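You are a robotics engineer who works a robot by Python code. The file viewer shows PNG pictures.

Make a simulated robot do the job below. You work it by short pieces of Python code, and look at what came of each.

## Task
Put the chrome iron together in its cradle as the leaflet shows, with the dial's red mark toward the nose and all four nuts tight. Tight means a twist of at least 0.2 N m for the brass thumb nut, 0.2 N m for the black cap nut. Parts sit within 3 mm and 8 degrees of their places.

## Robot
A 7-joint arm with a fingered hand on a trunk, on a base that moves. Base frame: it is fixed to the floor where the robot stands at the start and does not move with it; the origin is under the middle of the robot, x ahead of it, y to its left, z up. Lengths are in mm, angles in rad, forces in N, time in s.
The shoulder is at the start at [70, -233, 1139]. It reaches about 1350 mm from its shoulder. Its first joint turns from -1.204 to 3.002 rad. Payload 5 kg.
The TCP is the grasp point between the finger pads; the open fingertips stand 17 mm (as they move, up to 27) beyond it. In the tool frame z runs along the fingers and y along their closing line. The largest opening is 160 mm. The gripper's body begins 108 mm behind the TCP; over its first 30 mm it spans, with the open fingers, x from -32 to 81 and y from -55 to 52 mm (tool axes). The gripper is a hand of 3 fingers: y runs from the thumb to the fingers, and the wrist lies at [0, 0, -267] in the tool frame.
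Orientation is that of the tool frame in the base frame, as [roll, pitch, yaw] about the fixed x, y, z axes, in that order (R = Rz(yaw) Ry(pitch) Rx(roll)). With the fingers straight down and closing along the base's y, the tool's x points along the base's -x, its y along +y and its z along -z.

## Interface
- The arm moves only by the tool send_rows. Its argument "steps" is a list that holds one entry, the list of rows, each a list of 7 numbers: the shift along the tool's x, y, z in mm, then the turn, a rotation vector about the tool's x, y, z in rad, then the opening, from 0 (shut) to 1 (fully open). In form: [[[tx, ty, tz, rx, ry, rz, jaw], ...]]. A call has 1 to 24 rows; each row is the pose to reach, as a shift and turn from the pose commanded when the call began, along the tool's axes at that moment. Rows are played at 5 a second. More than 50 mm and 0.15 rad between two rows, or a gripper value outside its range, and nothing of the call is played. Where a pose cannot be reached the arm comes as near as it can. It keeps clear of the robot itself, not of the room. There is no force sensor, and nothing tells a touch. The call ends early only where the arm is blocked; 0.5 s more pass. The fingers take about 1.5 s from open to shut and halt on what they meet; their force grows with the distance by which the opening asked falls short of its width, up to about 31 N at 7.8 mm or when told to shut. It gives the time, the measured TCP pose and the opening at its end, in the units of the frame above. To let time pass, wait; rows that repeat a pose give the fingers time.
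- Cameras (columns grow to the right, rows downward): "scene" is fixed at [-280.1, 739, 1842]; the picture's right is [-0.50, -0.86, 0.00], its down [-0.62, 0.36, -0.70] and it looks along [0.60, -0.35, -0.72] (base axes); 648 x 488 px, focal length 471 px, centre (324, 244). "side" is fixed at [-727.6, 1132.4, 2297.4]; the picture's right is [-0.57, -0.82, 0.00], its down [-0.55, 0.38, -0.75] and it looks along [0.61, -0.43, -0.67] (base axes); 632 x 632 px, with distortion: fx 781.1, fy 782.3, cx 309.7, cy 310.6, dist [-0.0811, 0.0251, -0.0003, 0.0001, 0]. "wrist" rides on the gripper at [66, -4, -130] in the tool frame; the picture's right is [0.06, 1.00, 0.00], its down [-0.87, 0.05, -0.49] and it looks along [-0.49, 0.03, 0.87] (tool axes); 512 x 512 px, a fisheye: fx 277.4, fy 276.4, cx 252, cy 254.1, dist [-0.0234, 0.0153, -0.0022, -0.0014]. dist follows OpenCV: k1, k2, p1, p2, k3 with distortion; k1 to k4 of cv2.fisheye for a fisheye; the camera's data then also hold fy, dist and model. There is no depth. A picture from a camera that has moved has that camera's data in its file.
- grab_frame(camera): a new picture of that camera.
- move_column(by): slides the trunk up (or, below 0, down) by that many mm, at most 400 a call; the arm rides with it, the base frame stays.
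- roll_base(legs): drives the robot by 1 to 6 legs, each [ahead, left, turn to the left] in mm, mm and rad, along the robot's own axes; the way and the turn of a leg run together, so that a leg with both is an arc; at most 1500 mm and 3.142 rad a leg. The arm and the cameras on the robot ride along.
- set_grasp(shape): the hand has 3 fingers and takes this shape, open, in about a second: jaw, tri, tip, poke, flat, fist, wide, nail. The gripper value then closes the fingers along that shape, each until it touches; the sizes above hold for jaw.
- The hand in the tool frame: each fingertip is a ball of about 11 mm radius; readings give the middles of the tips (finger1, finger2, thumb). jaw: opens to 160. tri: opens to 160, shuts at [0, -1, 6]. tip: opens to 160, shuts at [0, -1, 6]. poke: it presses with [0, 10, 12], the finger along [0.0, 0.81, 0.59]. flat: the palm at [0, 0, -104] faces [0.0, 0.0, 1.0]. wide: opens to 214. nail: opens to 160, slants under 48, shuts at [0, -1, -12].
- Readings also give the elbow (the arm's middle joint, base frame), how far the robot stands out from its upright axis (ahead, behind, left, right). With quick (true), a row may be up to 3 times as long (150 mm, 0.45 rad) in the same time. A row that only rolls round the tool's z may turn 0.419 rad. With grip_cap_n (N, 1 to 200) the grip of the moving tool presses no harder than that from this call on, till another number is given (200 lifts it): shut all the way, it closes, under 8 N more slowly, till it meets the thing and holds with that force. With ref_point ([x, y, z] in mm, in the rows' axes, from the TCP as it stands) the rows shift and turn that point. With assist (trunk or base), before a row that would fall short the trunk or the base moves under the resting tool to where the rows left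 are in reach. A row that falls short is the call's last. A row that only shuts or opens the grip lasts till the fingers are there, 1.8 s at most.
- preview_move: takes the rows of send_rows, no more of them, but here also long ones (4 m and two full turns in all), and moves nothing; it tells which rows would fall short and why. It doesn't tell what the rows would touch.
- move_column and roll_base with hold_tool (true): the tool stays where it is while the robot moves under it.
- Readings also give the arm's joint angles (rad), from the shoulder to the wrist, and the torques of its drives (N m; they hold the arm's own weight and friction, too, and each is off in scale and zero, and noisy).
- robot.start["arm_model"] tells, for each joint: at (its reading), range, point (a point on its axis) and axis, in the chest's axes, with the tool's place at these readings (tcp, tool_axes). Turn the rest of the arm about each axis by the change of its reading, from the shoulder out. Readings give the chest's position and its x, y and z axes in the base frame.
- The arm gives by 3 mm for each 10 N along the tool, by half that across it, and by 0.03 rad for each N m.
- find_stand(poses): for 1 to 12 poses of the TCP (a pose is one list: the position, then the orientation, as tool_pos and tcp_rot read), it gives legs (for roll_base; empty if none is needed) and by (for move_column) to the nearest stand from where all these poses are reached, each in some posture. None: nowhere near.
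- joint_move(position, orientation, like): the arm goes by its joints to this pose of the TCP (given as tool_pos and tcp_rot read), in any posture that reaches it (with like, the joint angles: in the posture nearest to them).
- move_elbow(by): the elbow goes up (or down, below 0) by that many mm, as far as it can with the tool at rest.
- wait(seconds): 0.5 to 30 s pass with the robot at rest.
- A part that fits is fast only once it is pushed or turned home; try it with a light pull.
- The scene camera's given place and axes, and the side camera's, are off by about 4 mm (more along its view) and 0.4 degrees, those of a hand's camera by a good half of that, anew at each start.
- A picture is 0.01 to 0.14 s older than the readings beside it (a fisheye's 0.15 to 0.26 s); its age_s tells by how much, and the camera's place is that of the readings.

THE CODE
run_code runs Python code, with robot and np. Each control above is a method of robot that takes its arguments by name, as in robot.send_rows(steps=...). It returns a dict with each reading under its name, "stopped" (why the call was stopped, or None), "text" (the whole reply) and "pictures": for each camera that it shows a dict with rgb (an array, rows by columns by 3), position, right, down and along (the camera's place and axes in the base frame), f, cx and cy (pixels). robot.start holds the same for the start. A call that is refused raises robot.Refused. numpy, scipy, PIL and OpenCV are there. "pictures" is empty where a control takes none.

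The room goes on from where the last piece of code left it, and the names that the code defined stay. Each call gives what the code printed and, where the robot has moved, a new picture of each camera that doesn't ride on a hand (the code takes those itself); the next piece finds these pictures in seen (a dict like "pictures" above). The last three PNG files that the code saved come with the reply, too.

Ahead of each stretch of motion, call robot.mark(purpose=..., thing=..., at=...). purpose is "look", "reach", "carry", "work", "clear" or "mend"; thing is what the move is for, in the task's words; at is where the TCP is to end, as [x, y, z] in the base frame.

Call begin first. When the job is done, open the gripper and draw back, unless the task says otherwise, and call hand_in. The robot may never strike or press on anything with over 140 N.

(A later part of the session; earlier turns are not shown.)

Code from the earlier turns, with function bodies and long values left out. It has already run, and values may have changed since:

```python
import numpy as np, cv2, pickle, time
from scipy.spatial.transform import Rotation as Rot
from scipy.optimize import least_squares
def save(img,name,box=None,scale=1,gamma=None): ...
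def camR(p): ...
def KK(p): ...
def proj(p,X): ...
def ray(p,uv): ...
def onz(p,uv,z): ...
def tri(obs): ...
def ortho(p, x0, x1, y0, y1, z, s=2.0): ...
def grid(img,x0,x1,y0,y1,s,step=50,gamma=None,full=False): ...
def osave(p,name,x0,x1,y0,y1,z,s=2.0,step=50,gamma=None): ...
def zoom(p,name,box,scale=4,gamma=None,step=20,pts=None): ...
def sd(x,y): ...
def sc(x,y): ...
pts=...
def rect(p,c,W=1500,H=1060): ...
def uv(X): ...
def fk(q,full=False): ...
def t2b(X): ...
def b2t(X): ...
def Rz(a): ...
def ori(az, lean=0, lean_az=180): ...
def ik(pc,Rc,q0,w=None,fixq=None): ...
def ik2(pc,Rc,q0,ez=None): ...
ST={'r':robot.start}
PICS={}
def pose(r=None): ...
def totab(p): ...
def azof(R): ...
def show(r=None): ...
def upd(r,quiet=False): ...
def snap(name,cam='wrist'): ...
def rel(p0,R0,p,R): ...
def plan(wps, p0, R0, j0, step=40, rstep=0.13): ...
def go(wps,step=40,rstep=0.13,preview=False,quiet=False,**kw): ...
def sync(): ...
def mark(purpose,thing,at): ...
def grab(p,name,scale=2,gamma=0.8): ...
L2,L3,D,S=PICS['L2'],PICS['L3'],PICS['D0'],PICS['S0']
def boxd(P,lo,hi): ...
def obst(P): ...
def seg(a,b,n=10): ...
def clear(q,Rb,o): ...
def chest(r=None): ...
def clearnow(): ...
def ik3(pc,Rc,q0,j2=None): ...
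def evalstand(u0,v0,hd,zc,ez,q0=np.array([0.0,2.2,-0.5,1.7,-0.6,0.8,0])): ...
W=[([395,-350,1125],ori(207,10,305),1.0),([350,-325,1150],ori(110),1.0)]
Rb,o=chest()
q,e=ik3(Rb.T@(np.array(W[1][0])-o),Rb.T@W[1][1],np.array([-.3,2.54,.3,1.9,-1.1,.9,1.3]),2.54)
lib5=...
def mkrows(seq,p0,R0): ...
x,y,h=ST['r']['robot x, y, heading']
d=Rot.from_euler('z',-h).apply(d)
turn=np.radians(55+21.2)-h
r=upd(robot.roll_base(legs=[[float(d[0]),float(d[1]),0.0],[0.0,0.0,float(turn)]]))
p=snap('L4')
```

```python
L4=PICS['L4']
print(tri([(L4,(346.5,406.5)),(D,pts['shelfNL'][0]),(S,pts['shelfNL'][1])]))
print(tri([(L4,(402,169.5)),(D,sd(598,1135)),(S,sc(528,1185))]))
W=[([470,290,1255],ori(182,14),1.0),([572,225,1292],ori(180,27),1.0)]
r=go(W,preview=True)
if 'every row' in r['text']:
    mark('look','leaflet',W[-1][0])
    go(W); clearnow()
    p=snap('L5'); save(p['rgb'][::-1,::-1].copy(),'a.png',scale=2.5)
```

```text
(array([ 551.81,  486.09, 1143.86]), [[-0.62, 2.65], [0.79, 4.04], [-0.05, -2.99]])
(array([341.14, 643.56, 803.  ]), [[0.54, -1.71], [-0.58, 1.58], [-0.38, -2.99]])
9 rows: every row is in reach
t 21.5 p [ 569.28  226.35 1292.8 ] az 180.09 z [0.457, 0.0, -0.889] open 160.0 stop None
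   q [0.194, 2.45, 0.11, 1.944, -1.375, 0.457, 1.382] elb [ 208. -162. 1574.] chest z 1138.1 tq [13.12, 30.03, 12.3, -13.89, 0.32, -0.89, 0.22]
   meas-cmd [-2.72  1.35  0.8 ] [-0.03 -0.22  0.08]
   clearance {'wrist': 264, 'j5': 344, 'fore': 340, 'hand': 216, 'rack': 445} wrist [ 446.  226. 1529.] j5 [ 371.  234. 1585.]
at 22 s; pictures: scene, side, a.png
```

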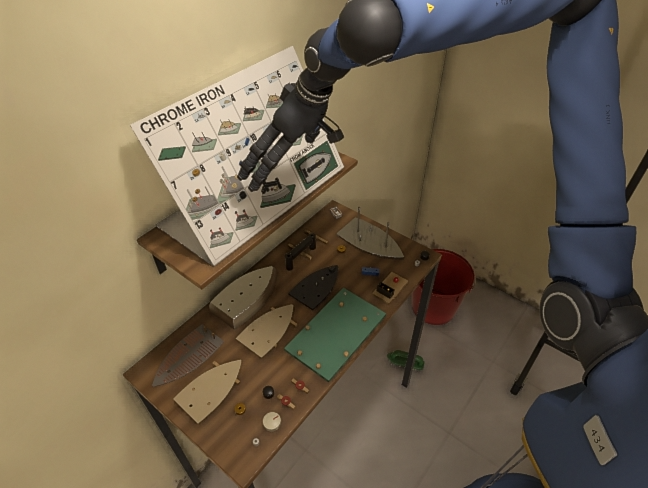

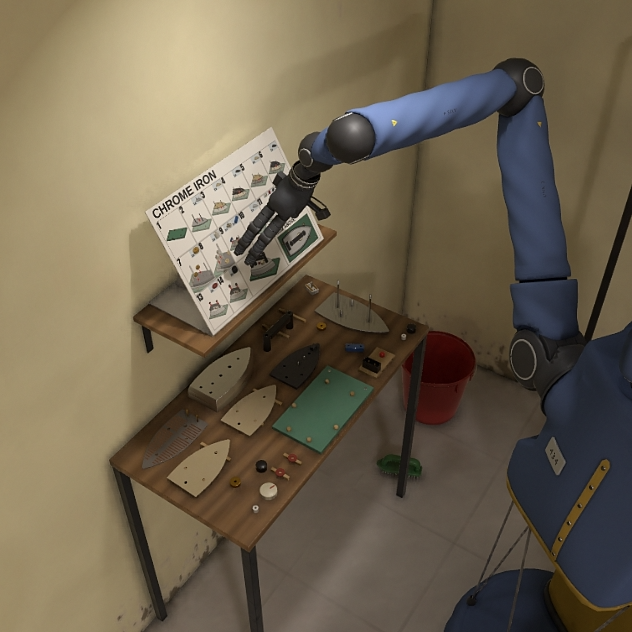

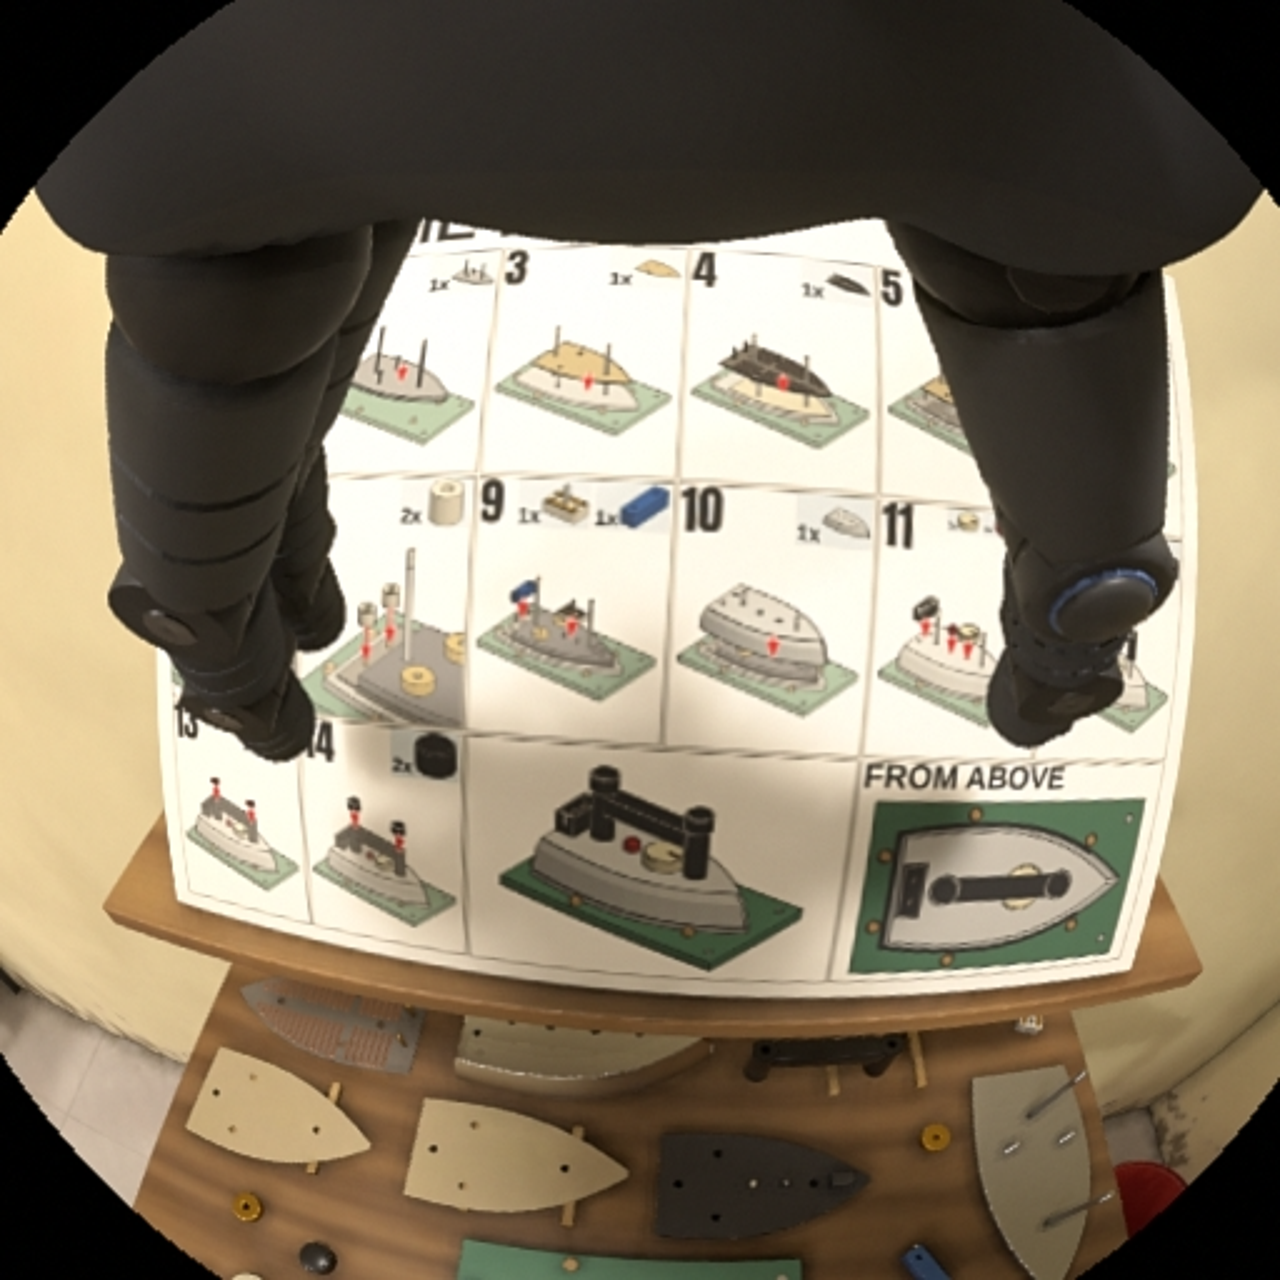

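```python
im=PICS['L5']['rgb'][::-1,::-1].copy()
zoom(im,'a.png',(115,185,275,300),8,1.5)
zoom(im,'b.png',(190,295,470,395),5,1.0)
zoom(im,'c.png',(265,95,420,295),7,1.5)
```

```text
at 22 s; pictures: a.png, b.png, c.png
```

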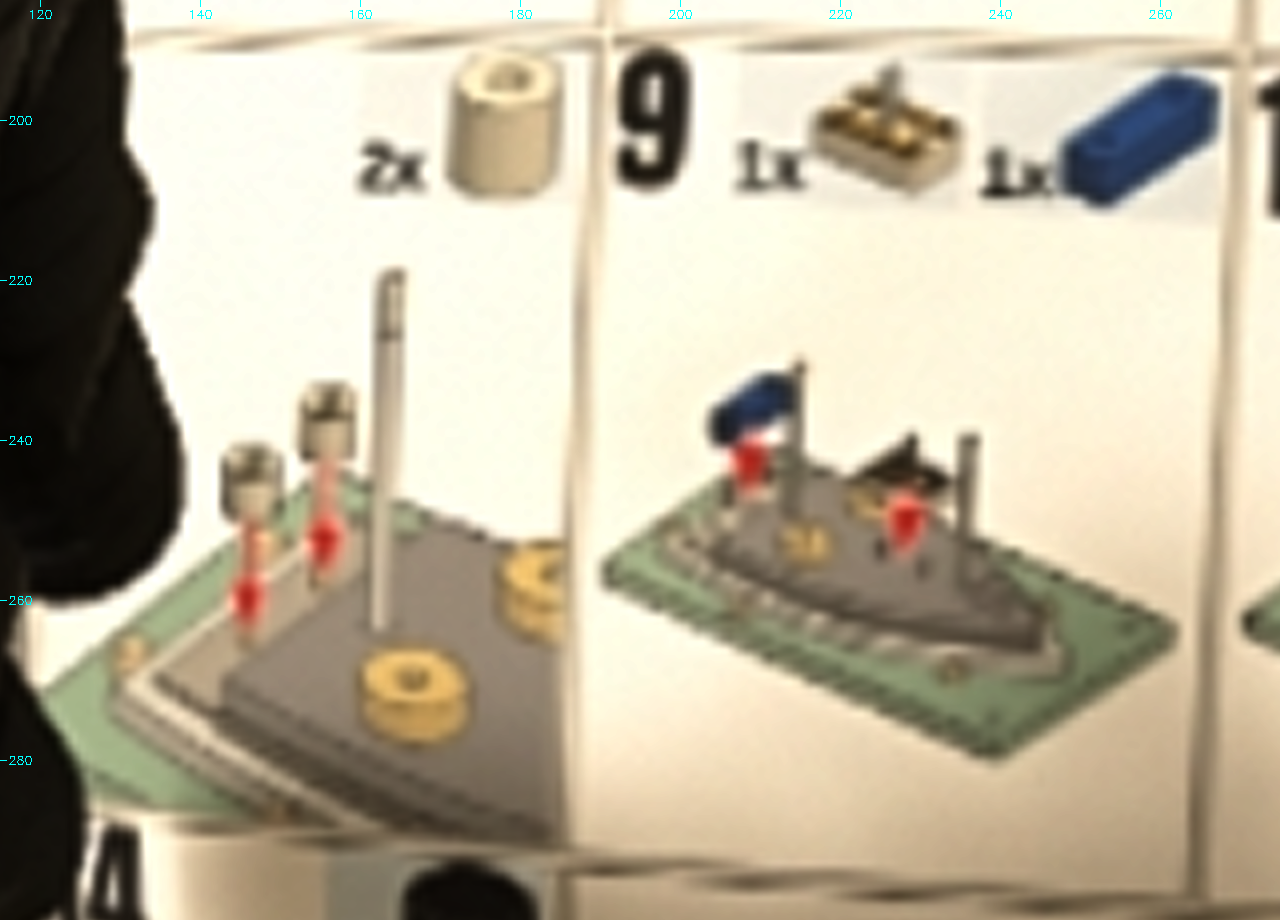

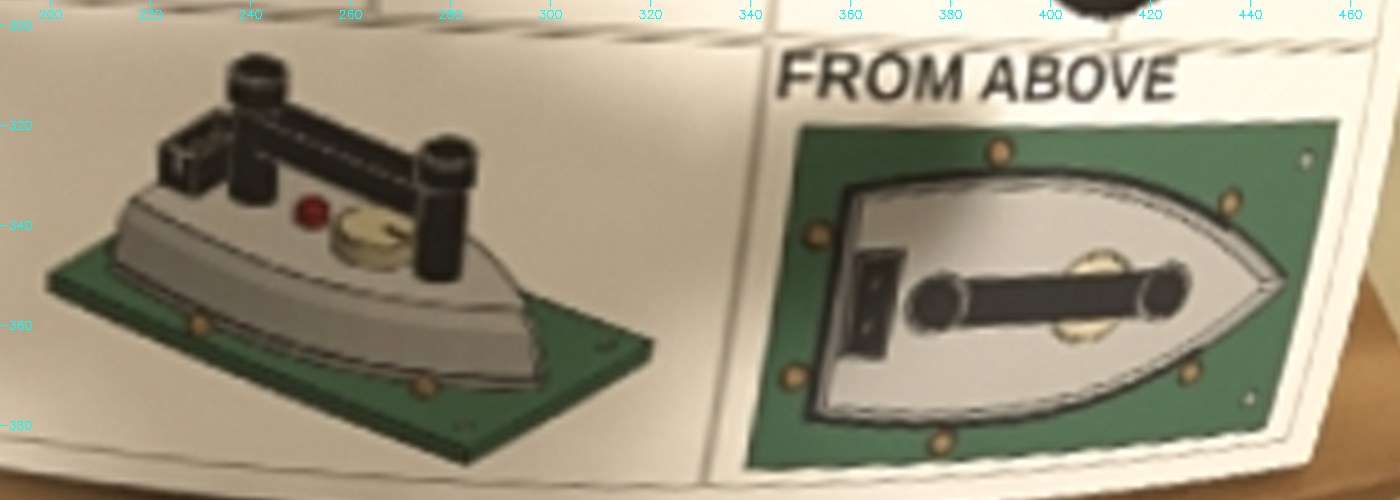

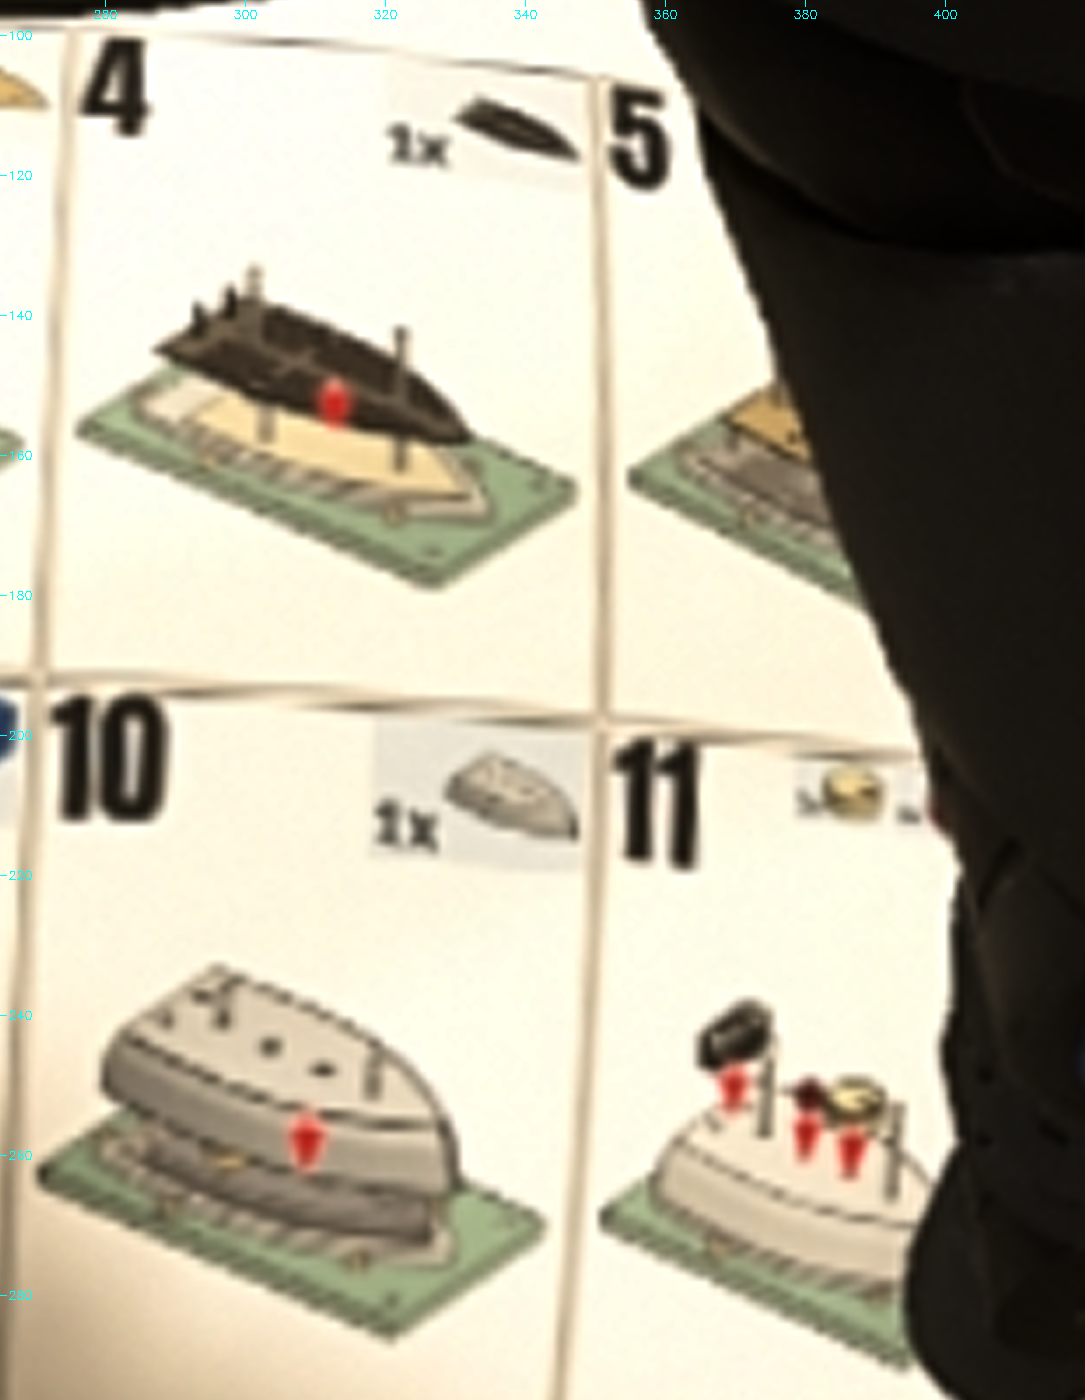

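```python
W=[([440,150,1200],ori(190,5),1.0)]
r=go(W,preview=True)
if 'every row' in r['text']:
    mark('reach','soleplate',[540,-130,850])
    go(W,quiet=True)
    r=upd(robot.move_column(by=-150)); ST['cp']=ST['cp']+[0,0,-150]; clearnow(); print(pose()[0]-ST['cp'])
    p=snap('L6'); grab(p,'a.png')
    W=[([480,20,960],ori(190,4),1.0)]
    r=go(W,preview=True)
    if 'every row' in r['text']:
        go(W); clearnow(); p=snap('L7'); grab(p,'b.png')
```

```text
5 rows: every row is in reach
t 26.1 p [ 438.96  150.02 1050.2 ] az 190.00 z [0.089, 0.001, -0.996] open 160.0 stop None
   q [0.375, 2.47, -0.113, 2.138, -1.323, 0.794, 1.215] elb [ 161. -221. 1407.] chest z 988.0 tq [5.96, 28.03, 11.53, -12.81, 0.09, -0.26, 0.19]
   clearance {'wrist': 175, 'j5': 260, 'fore': 256, 'hand': 141, 'rack': 367} wrist [ 414.  150. 1316.] j5 [ 342.  162. 1375.]
[-1.04  0.02  0.2 ]
5 rows: every row is in reach
t 27.6 p [479.05  19.16 959.8 ] az 190.06 z [0.067, 0.002, -0.998] open 160.0 stop None
   q [0.586, 2.398, -0.483, 2.152, -1.342, 0.627, 0.984] elb [ 152. -302. 1344.] chest z 989.3 tq [-0.97, 30.38, 13.35, -11.13, 0.07, -0.2, 0.2]
   meas-cmd [-0.95 -0.84 -0.2 ] [0.12 0.18 0.05]
   clearance {'wrist': 85, 'j5': 166, 'fore': 162, 'hand': 60, 'rack': 290} wrist [ 460.   18. 1226.] j5 [ 404.   40. 1298.]
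at 28 s; pictures: scene, side, a.png, b.png
```

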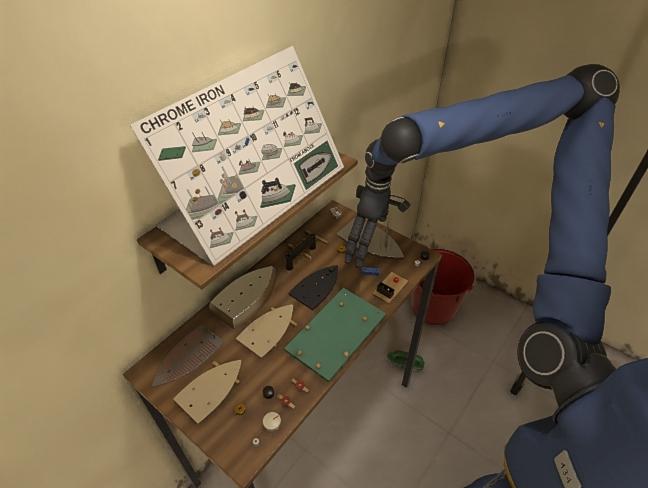

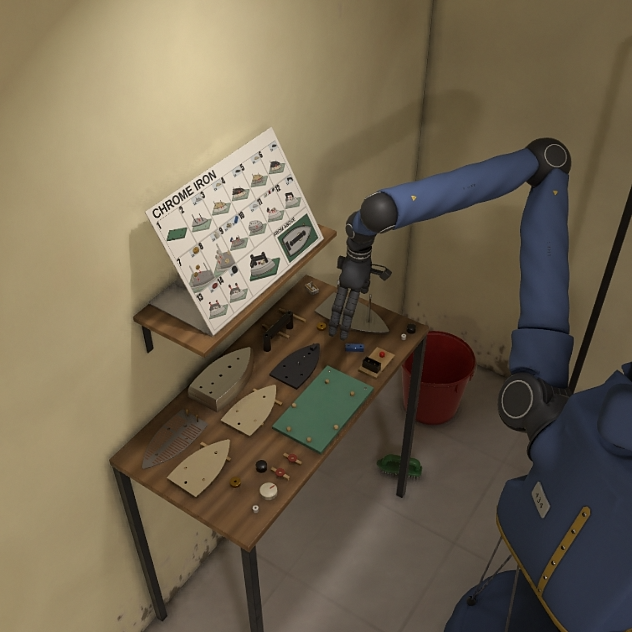

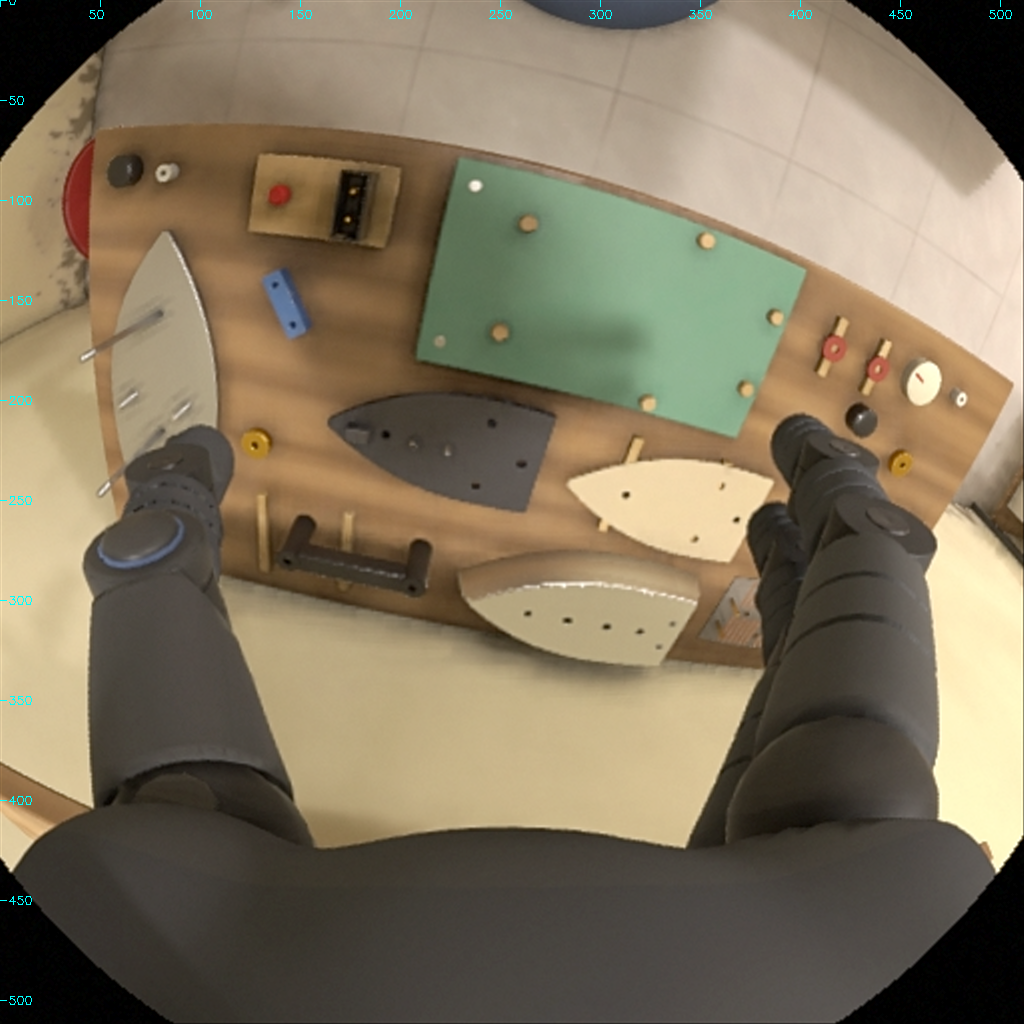

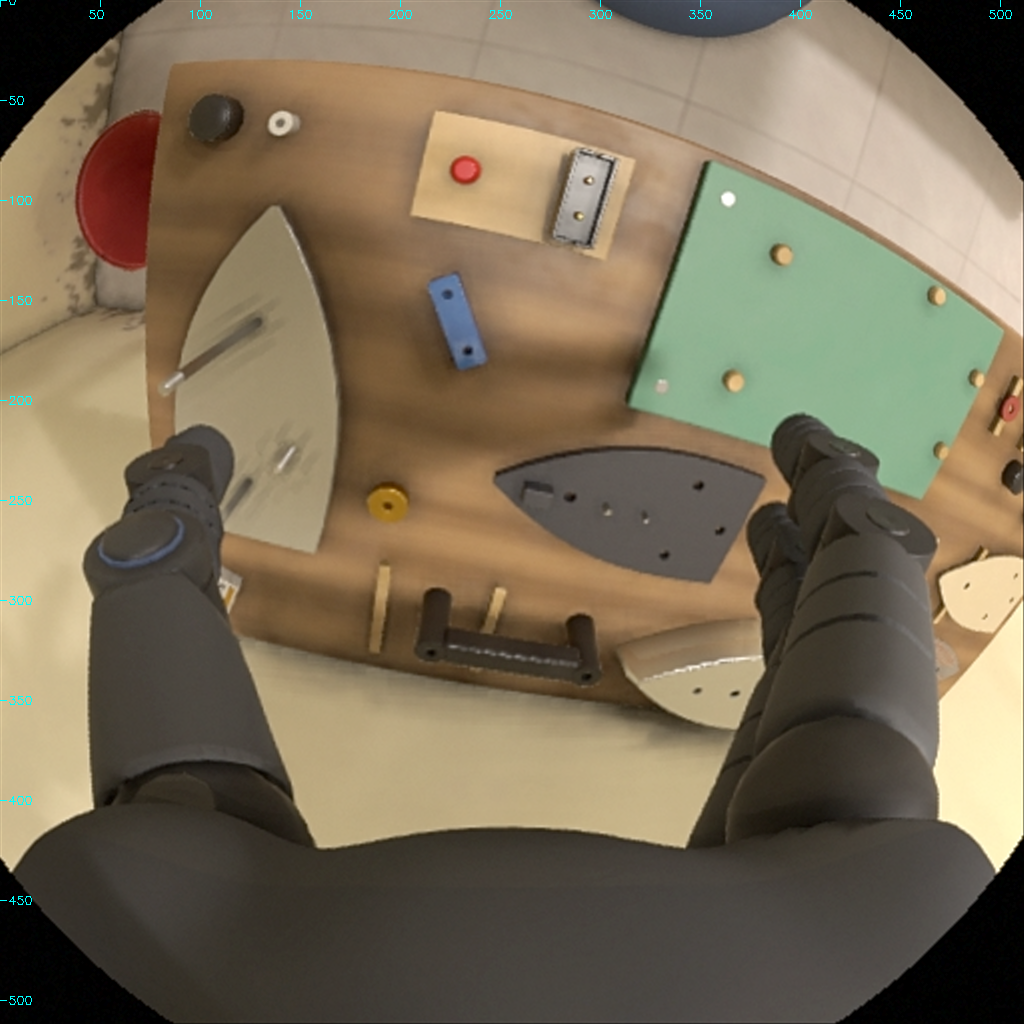

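```python
lib6=r'''
from scipy import ndimage as ndi
CAL={'t':np.zeros(3),'r':np.zeros(3)}
def cal(p,t=None,r=None,dp=None):
    # corrected copy of a wrist picture
    if 'tR' not in p: return p
    t=CAL['t'] if t is None else t; r=CAL['r'] if r is None else r
    Rc=Rot.from_euler('z',0).as_matrix()
    tp,tR=p['tp'],p['tR']
    if dp is None: dp=p.get('dp')
    if dp is not None: tp=tp+dp[:3]; tR=Rot.from_rotvec(dp[3:]).as_matrix()@tR
    R=tR@MR@Rot.from_rotvec(r).as_matrix()
    q=dict(p); q['position']=tp+tR@(MT+t); q['right'],q['down'],q['along']=R.T
    return q
def C(n): return cal(PICS[n])
def samp(p,X,ch=None):
    uv=proj(p,X.reshape(-1,3)).astype(np.float32)
    img=p['rgb'].astype(np.float32)
    o=np.stack([ndi.map_coordinates(img[...,c],[uv[:,1],uv[:,0]],order=1,mode='nearest') for c in range(3)],-1)
    return o.reshape(X.shape[:-1]+(3,))
def circ(p,X,r,dr=None,sign=0,ang=None,fixr=False,w=(1/3,1/3,1/3),it=3,axes=None):
    # fit a level circle; sign +1: brighter outside, -1: darker outside, 0: any colour edge
    X=np.array(X,float); dr=dr or max(1.5,r*0.45); r0=r
    e1,e2=axes if axes is not None else (np.array([1.,0,0]),np.array([0,1.,0]))
    a=np.radians(np.arange(0,360,7.5) if ang is None else np.array(ang,float))
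    for k in range(it):
        rs=np.linspace(max(r-dr,0.05),r+dr,41); dirs=np.cos(a)[:,None]*e1+np.sin(a)[:,None]*e2
        v=samp(p,X+rs[None,:,None]*dirs[:,None,:])
        g=ndi.gaussian_filter1d(v,max(0.35/(rs[1]-rs[0]),1),axis=1,order=1,mode='nearest')
        g=np.linalg.norm(g,axis=2) if sign==0 else sign*(g@np.array(w))
        i=np.clip(g.argmax(1),1,39); ii=np.arange(len(a)); gm=g[ii,i]
        den=g[ii,i-1]-2*gm+g[ii,i+1]; off=np.clip(0.5*(g[ii,i-1]-g[ii,i+1])/np.where(abs(den)<1e-9,-1e-9,den),-1,1)
        re=rs[i]+off*(rs[1]-rs[0]); E=re[:,None]*np.c_[np.cos(a),np.sin(a)]
        wt=np.clip(gm/max(np.median(gm),1e-6),0,1)
        f=lambda x:(np.linalg.norm(E-x[:2],axis=1)-(r0 if fixr else x[2]))*wt
        s=least_squares(f,[0,0,r],loss='cauchy',f_scale=0.25)
        X=X+s.x[0]*e1+s.x[1]*e2; r=r0 if fixr else s.x[2]; dr=max(dr*0.75,1.2)
    return X,r,float(np.median(abs(s.fun)))
def patch(p,X,h=15,s=8,gamma=None,marks=(),step=5):
    o=ortho(p,X[0]-h,X[0]+h,X[1]-h,X[1]+h,X[2],s)
    if gamma: o=(255*(o/255.)**gamma).astype(np.uint8)
    o=np.ascontiguousarray(o)
    for Y,r in marks:
        c=(int(round(((X[1]+h-Y[1])*s-.5)*16)),int(round(((X[0]+h-Y[0])*s-.5)*16)))
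        cv2.circle(o,c,int(r*s*16),(255,0,255),1,cv2.LINE_AA,4)
    return o
def tile(ims,n,labels=None):
    h=max(i.shape[0] for i in ims); w=max(i.shape[1] for i in ims)
    o=np.zeros((h*((len(ims)+n-1)//n),w*n,3),np.uint8)
    for k,i in enumerate(ims):
        o[k//n*h:k//n*h+i.shape[0],k%n*w:k%n*w+i.shape[1]]=i
        if labels: cv2.putText(o,labels[k],(k%n*w+2,k//n*h+12),0,0.42,(0,255,255),1)
    return o
'''
exec(lib6); open('lib6.py','w').write(lib5+lib6)
ms=[(PICS[n]['tR'].T@(PICS[n]['position']-PICS[n]['tp']),PICS[n]['tR'].T@camR(PICS[n])) for n in['W0','L1','L2','L3','L4','L5','L6','L7']]
for m in ms: print(m[0],Rot.from_matrix(m[1]).as_rotvec(degrees=True))
MT=np.mean([m[0] for m in ms],0); MR=Rot.from_matrix([m[1] for m in ms]).mean().as_matrix()
def f5(x,y): return (511-(x/2.5-0.3),511-(y/2.5-0.3))
F={'scrN':dict(L6=(237.5,92.5),L7=(364,99),L4=(120.5,144.5),L3=(155,267.5)),
'scrF':dict(L6=(220,171),L7=(330.5,193),L4=(121.5,201.5),L3=(116,251)),
'pegNN':dict(L6=(263.5,111.5),L7=(391.5,127),L4=(138,154.5),L3=(143.5,273.5)),
'pegNF':dict(L6=(249.5,166),L7=(367.5,190.5),L4=(138.5,194.5),L3=(117.5,262)),
'pegSN':dict(L6=(353.5,120.5),L7=(469,148),L4=(202,144)),
'pegSF':dict(L6=(324,202),L4=(197.5,212.5),L5=f5(570,1265)),
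'pegRN':dict(L6=(388.5,159),L7=(489,190),L4=(241,167)),
'pegRF':dict(L6=(373.5,195),L7=(471,226),L4=(237.5,199.5)),
'ppF':dict(L6=(193,217.5),L7=(285,248.5),L5=f5(814,1183)),
'ppN':dict(L6=(246,211.5),L7=(349.5,243),L5=f5(715,1217),L4=(146,228.5)),
'ppR':dict(L6=(260.5,232),L7=(360,265.5),L5=f5(678,1184),L4=(160.5,243)),
'ppB':dict(L6=(237.5,243),L7=(332.5,277.5),L5=f5(717,1153),L4=(146,253)),
'mAF':dict(L6=(313,247.5),L5=f5(565,1168),L4=(203,250.5)),
'mAR':dict(L6=(368,260),L5=f5(433,1148),L4=(256.5,256)),
'mBF':dict(L5=f5(316,1130),L4=(308,257.5)),'mBR':dict(L5=f5(216,1092),L4=(354.5,265)),
'blu1':dict(L6=(137.5,142.5),L7=(224,147),L3=(138,227),L2=(481.3,118.5)),
'blu2':dict(L6=(146,162),L7=(234,175.5),L2=(486,129.7)),
'nut2':dict(L6=(127.5,222.5),L7=(194,253),L3=(84.5,197),L2=(477.7,174),L5=f5(937,1136)),
'nut1':dict(L6=(451,232),L4=(338,219.5),L5=f5(246,1206)),
'sp2':dict(L6=(82,86),L7=(140,61.7),L3=(190.7,213.3),L2=(445.3,83.3)),
'sp1':dict(L6=(481,199.5),L4=(363.5,182.5)),
'cv1':dict(L6=(264,306.5),L7=(348.5,345.5),L4=(176.5,303),L3=(37.5,249.5)),
'cv2':dict(L6=(283.5,310),L7=(367.5,346.7),L4=(193,305),L3=(37.5,255.7)),
'cv3':dict(L6=(303.5,313),L4=(210,307.3),L3=(37.5,262)),
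'cv4':dict(L6=(320,315.5),L4=(225.7,309),L3=(37.6,267.5)),
'hd1':dict(L6=(144.5,279),L7=(215.5,326),L3=(43,208.3),L2=(496.5,208)),
'hd2':dict(L6=(208,294.5),L7=(293,338.5),L3=(42,235.7)),
'stFb':dict(L7=(130.5,160.5),L3=(140.5,187),L2=(449.5,134)),
'stFt':dict(L7=(81,195.5),L3=(123,226.5),L2=(481.5,142.7),L6=(41,179)),
'stRb':dict(L7=(124.5,240.5),L3=(93.5,162),L2=(449.5,180.5)),
'stRt':dict(L3=(67.5,198.5),L2=(478.5,195),L6=(49.5,247)),
'ssL':dict(L7=(139,235),L3=(97.5,188),L6=(86,208.5),L2=(466,170)),
'nose':dict(L7=(138,103),L3=(171,202),L2=(447.5,103.5),L6=(82.5,115.5)),
'tabNR':dict(L7=(87,32.5),L3=(231.5,190),L2=(407.5,65.7),L6=(48,64.5)),
'tabNL':dict(L6=(507,192),L4=(402,169.5)),
'c1':dict(L6=(229,78.5),L7=(355.5,81),L4=(114,136),L3=(162.5,267.5)),'c2':dict(L6=(208.5,179.5),L7=(315,203.5),L4=(116,209)),
'c3':dict(L6=(403.5,135),L7=(502,166),L4=(251,142.5)),'c4':dict(L6=(369,218.5),L7=(461,249),L4=(242,219.5)),
}
XF={}
for k,o in F.items():
    X,e=tri([(C(n),q) for n,q in o.items()]); XF[k]=X; print(k,X,np.abs(e).max())
```

```text
[  66.82   -4.63 -129.04] [-23.59 -22.15  84.25]
[  64.74   -2.97 -129.27] [-23.43 -22.14  84.33]
[  66.86   -4.52 -129.4 ] [-23.4  -22.2   84.39]
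[  65.85   -2.9  -129.17] [-23.63 -22.24  84.41]
[  66.49   -2.95 -128.93] [-23.56 -22.32  84.34]
[  65.41   -3.93 -130.01] [-23.46 -22.2   84.52]
[  66.07   -3.34 -128.57] [-23.57 -22.08  84.44]
[  67.48   -2.91 -129.61] [-23.58 -22.05  84.37]
scrN [372.65 112.56 804.64] 4.55
scrF [483.11 113.07 807.36] 6.24
pegNN [389.56 150.99 810.03] 5.14
pegNF [466.23 151.69 810.03] 5.48
pegSN [366.72 270.55 797.07] 0.63
pegSF [494.81 269.31 797.83] 1.92
pegRN [401.17 343.38 796.21] 0.89
pegRF [463.25 344.54 794.51] 0.72
ppF [569.31  81.76 799.16] 1.15
ppN [544.94 161.79 790.19] 1.74
ppR [574.31 192.32 790.04] 2.13
ppB [602.02 160.69 792.18] 1.41
mAF [580.35 283.31 789.32] 2.17
mAR [579.42 393.12 788.17] 2.03
mBF [571.03 502.74 777.27] 1.6
mBR [575.02 613.6  777.2 ] 1.63
blu1 [460.81 -12.2  815.49] 2.55
blu2 [488.38   3.56 814.12] 2.34
nut2 [593.19 -22.47 814.11] 2.49
nut1 [475.27 539.98 790.04] 2.08
sp2 [ 385.9  -114.08  812.53] 2.8
sp1 [391.24 575.35 790.84] 0.56
cv1 [691.27 231.84 833.9 ] 6.39
cv2 [691.59 268.18 832.96] 5.83
cv3 [687.92 307.94 836.17] 4.54
cv4 [687.12 340.87 836.8 ] 4.85
hd1 [668.12  20.42 853.57] 2.72
hd2 [666.37 124.65 855.31] 4.85
stFb [ 494.64 -112.45  810.12] 1.15
stFt [ 494.41 -110.83  909.83] 2.56
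stRb [ 597.52 -116.14  812.39] 0.88
stRt [ 598.25 -112.36  909.43] 1.1
ssL [568.75 -86.25 836.71] 0.98
nose [ 429.94 -111.11  807.96] 2.56
tabNR [ 349.92 -196.85  798.19] 2.47
tabNL [347.58 659.29 778.17] 0.7
c1 [356.93  98.08 804.85] 4.81
c2 [507.55  97.91 791.35] 1.12
c3 [356.97 355.12 791.25] 1.6
c4 [504.95 357.89 788.53] 0.79
at 28 s; pictures: none, as the robot has not moved
```

```python
RAD={'scrN':4,'scrF':4,'pegNN':5,'pegNF':5,'pegSN':5,'pegSF':5,'pegRN':5,'pegRF':5,'ppF':3.3,'ppN':3.3,'ppR':3.3,'ppB':3.3,'mAF':3.3,'mAR':3.3,'mBF':3.3,'mBR':3.3,'blu1':2.8,'blu2':2.8,'nut2':2.8,'nut1':2.8,'sp2':2.5,'sp1':2.5,'cv1':3.5,'cv2':4,'cv3':4,'cv4':3.5}
OBS={}; ims=[]; lab=[]
for k,o in F.items():
    for n,q in o.items():
        p=C(n)
        if k in RAD and k[:3]!='peg' and n not in('L2','L3','L4') :
            X=onz(p,q,XF[k][2])[0]
            X2,r,e=circ(p,X,RAD[k],sign=0 if k[:3]=='scr' else 1)
            ims.append(patch(p,X,8,7,0.7,[(X2,r)])); lab.append(k+n+' %.1f'%r)
            OBS[k,n]=proj(p,X2)[0] if np.linalg.norm(X2-X)<1.6 else np.array(q)
        else: OBS[k,n]=np.array(q,float)
save(tile(ims,10,lab),'a.png')
def camfrom(p,t,r,dp=None,base=None,usecam=True):
    if usecam: R=camR(p); o=np.array(p['position'])
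    else: R=p['tR']@MR; o=p['tp']+p['tR']@MT
    o=o+R@(MR.T@t); R=R@Rot.from_rotvec(r).as_matrix()
    if dp is not None: o=o+dp[:3]; R=Rot.from_rotvec(dp[3:]).as_matrix()@R
    if base is not None:
        B=Rot.from_euler('z',base[2]).as_matrix(); o=B@o+[base[0],base[1],0]; R=B@R
    q=dict(p); q['position']=o; q['right'],q['down'],q['along']=R.T; return q
def BA(usecam,sp=None,sr=None):
    names=sorted({n for _,n in OBS}); keys=list(XF)
    def f(x,full=False):
        t,r,b=x[:3],x[3:6],x[6:9]; dps=x[9:9+6*len(names)].reshape(-1,6); X=x[9+6*len(names):].reshape(-1,3)
        res=[]; 
        for i,n in enumerate(names):
            c=camfrom(PICS[n],t,r,dps[i],b if n in('L2','L3') else None,usecam)
            ks=[k for k in keys if (k,n) in OBS]
            res.append(((proj(c,X[[keys.index(k) for k in ks]])-np.array([OBS[k,n] for k in ks]))/0.4).ravel())
        if full: return res
        return np.r_[np.concatenate(res),t/2.5,r/0.005,(dps/np.r_[[sp]*3,[sr]*3]).ravel()]
    x0=np.r_[np.zeros(9+6*len(names)),np.array([XF[k] for k in keys]).ravel()]
    s_=least_squares(f,x0,loss='soft_l1',x_scale='jac'); x=s_.x
    print('cost',s_.cost,'t',x[:3],'r',np.degrees(x[3:6]),'base',x[6:8],np.degrees(x[8]),[round(float(np.sqrt((r_**2).mean())*.4),2) for r_ in f(x,True)])
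    d=x[9:9+6*len(names)].reshape(-1,6).copy(); d[:,3:]*=57.3; print(d)
    return dict(zip(keys,x[9+6*len(names):].reshape(-1,3))),x
for uc in(True,False):
    X1,x=BA(uc,0.01,1e-5)
X1,x=BA(True,0.7,0.002)
for k in X1: print(k,X1[k])
```

```text
cost 158.125781949484 t [10.5   2.13  7.47] r [-0.54 -0.35  0.53] base [ -1.45 -11.82] -1.0197334990097564 [0.52, 0.33, 0.75, 0.84, 0.6, 0.39]
[[-0.  0.  0.  0.  0.  0.]
 [ 0. -0. -0. -0. -0. -0.]
 [ 0. -0.  0. -0. -0. -0.]
 [ 0.  0.  0.  0. -0.  0.]
 [ 0.  0.  0.  0. -0.  0.]
 [-0. -0. -0. -0.  0. -0.]]
cost 186.63648624434592 t [11.93  0.71  8.2 ] r [-0.79 -0.18  0.34] base [  0.59 -16.53] -1.0433505432361454 [0.52, 0.37, 0.88, 1.16, 0.61, 0.45]
[[-0.  0.  0.  0.  0.  0.]
 [ 0. -0. -0. -0. -0. -0.]
 [ 0. -0.  0. -0. -0. -0.]
 [ 0.  0.  0.  0. -0.  0.]
 [ 0.  0.  0.  0. -0.  0.]
 [-0. -0. -0. -0.  0.  0.]]
cost 55.19017726340626 t [ 1.43 -0.17  0.31] r [-0.11  0.11  0.24] base [  6.02 -10.5 ] -0.7251629256118812 [0.25, 0.26, 0.25, 0.2, 0.3, 0.24]
[[-0.16  0.09  0.21  0.06  0.    0.4 ]
 [ 0.16 -0.09 -0.1  -0.03  0.04 -0.22]
 [ 0.14 -1.42 -0.08 -0.27 -0.02 -0.73]
 [ 0.08  0.07  1.    0.05 -0.06  0.04]
 [ 0.09  0.35 -0.33 -0.08 -0.01  0.03]
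 [-0.33  0.26 -0.33  0.1   0.04  0.06]]
scrN [372.15 112.43 799.22]
scrF [484.13 111.81 799.61]
pegNN [389.3  150.8  804.57]
pegNF [467.48 151.13 803.64]
pegSN [365.02 268.98 803.52]
pegSF [493.01 268.57 803.76]
pegRN [399.22 340.11 803.7 ]
pegRF [459.93 340.46 802.85]
ppF [569.38  83.7  794.74]
ppN [541.28 161.61 795.04]
ppR [570.82 192.05 794.65]
ppB [598.52 160.79 796.08]
mAF [577.21 281.99 795.58]
mAR [576.7  390.16 795.49]
mBF [567.73 496.01 793.48]
mBR [572.35 602.9  794.13]
blu1 [462.93 -13.11 802.07]
blu2 [490.84   3.56 801.69]
nut2 [599.27 -25.13 799.93]
nut1 [475.02 535.52 798.75]
sp2 [ 384.81 -118.08  800.62]
sp1 [391.92 567.17 800.02]
cv1 [699.09 230.71 825.63]
cv2 [699.39 267.67 825.19]
cv3 [699.67 305.33 825.59]
cv4 [699.09 339.36 825.79]
hd1 [679.94  19.95 839.8 ]
hd2 [681.63 129.52 839.32]
stFb [ 497.45 -115.86  794.77]
stFt [ 497.56 -116.4   899.98]
stRb [ 605.31 -120.18  796.05]
stRt [ 605.05 -119.04  898.87]
ssL [574.71 -90.17 822.81]
nose [ 430.54 -114.96  794.62]
tabNR [ 347.15 -202.52  784.99]
tabNL [349.78 648.94 788.76]
c1 [355.97  97.85 799.07]
c2 [501.26  98.41 800.18]
c3 [356.16 352.19 798.52]
c4 [500.7  353.04 797.66]
at 28 s; pictures: a.png
```

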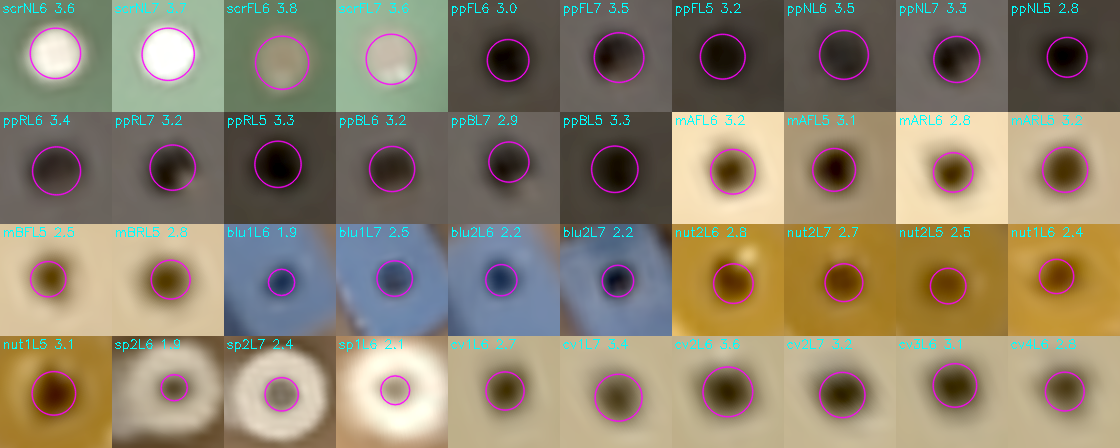

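```python
a=PICS['L7']
for i in range(3):
    b=snap('L7b'); print(b['position']-a['position'],b['tp']-a['tp'],np.degrees(Rot.from_matrix(camR(b)@camR(a).T).as_rotvec()),b['age_s'])
    g1=cv2.cvtColor(a['rgb'],cv2.COLOR_RGB2GRAY).astype(np.float32); g2=cv2.cvtColor(b['rgb'],cv2.COLOR_RGB2GRAY).astype(np.float32)
    print(cv2.phaseCorrelate(g1[60:200,150:400],g2[60:200,150:400]),np.abs(g1-g2).mean())
r=robot.grab_frame(camera='wrist'); print(r['text'])
zoom(C('L7b'),'a.png',(60,30,330,300),5,0.8,step=10)
zoom(C('L7b'),'b.png',(170,200,400,370),6,0.6,step=10)
```

```text
[0. 0. 0.] [0. 0. 0.] [0. 0. 0.] 0.243
((-0.010613510093932632, -0.002317561187908268), 0.9914374647140503) 5.842243
[0. 0. 0.] [0. 0. 0.] [0. 0. 0.] 0.243
((-0.0015021815838736075, -0.006067396462768215), 0.9897580219904581) 9.368412
[0. 0. 0.] [0. 0. 0.] [0. 0. 0.] 0.243
((-0.007126589067510736, -0.007800565039929097), 0.9920780557791392) 3.6580849
taken
at 28 s; pictures: a.png, b.png
```

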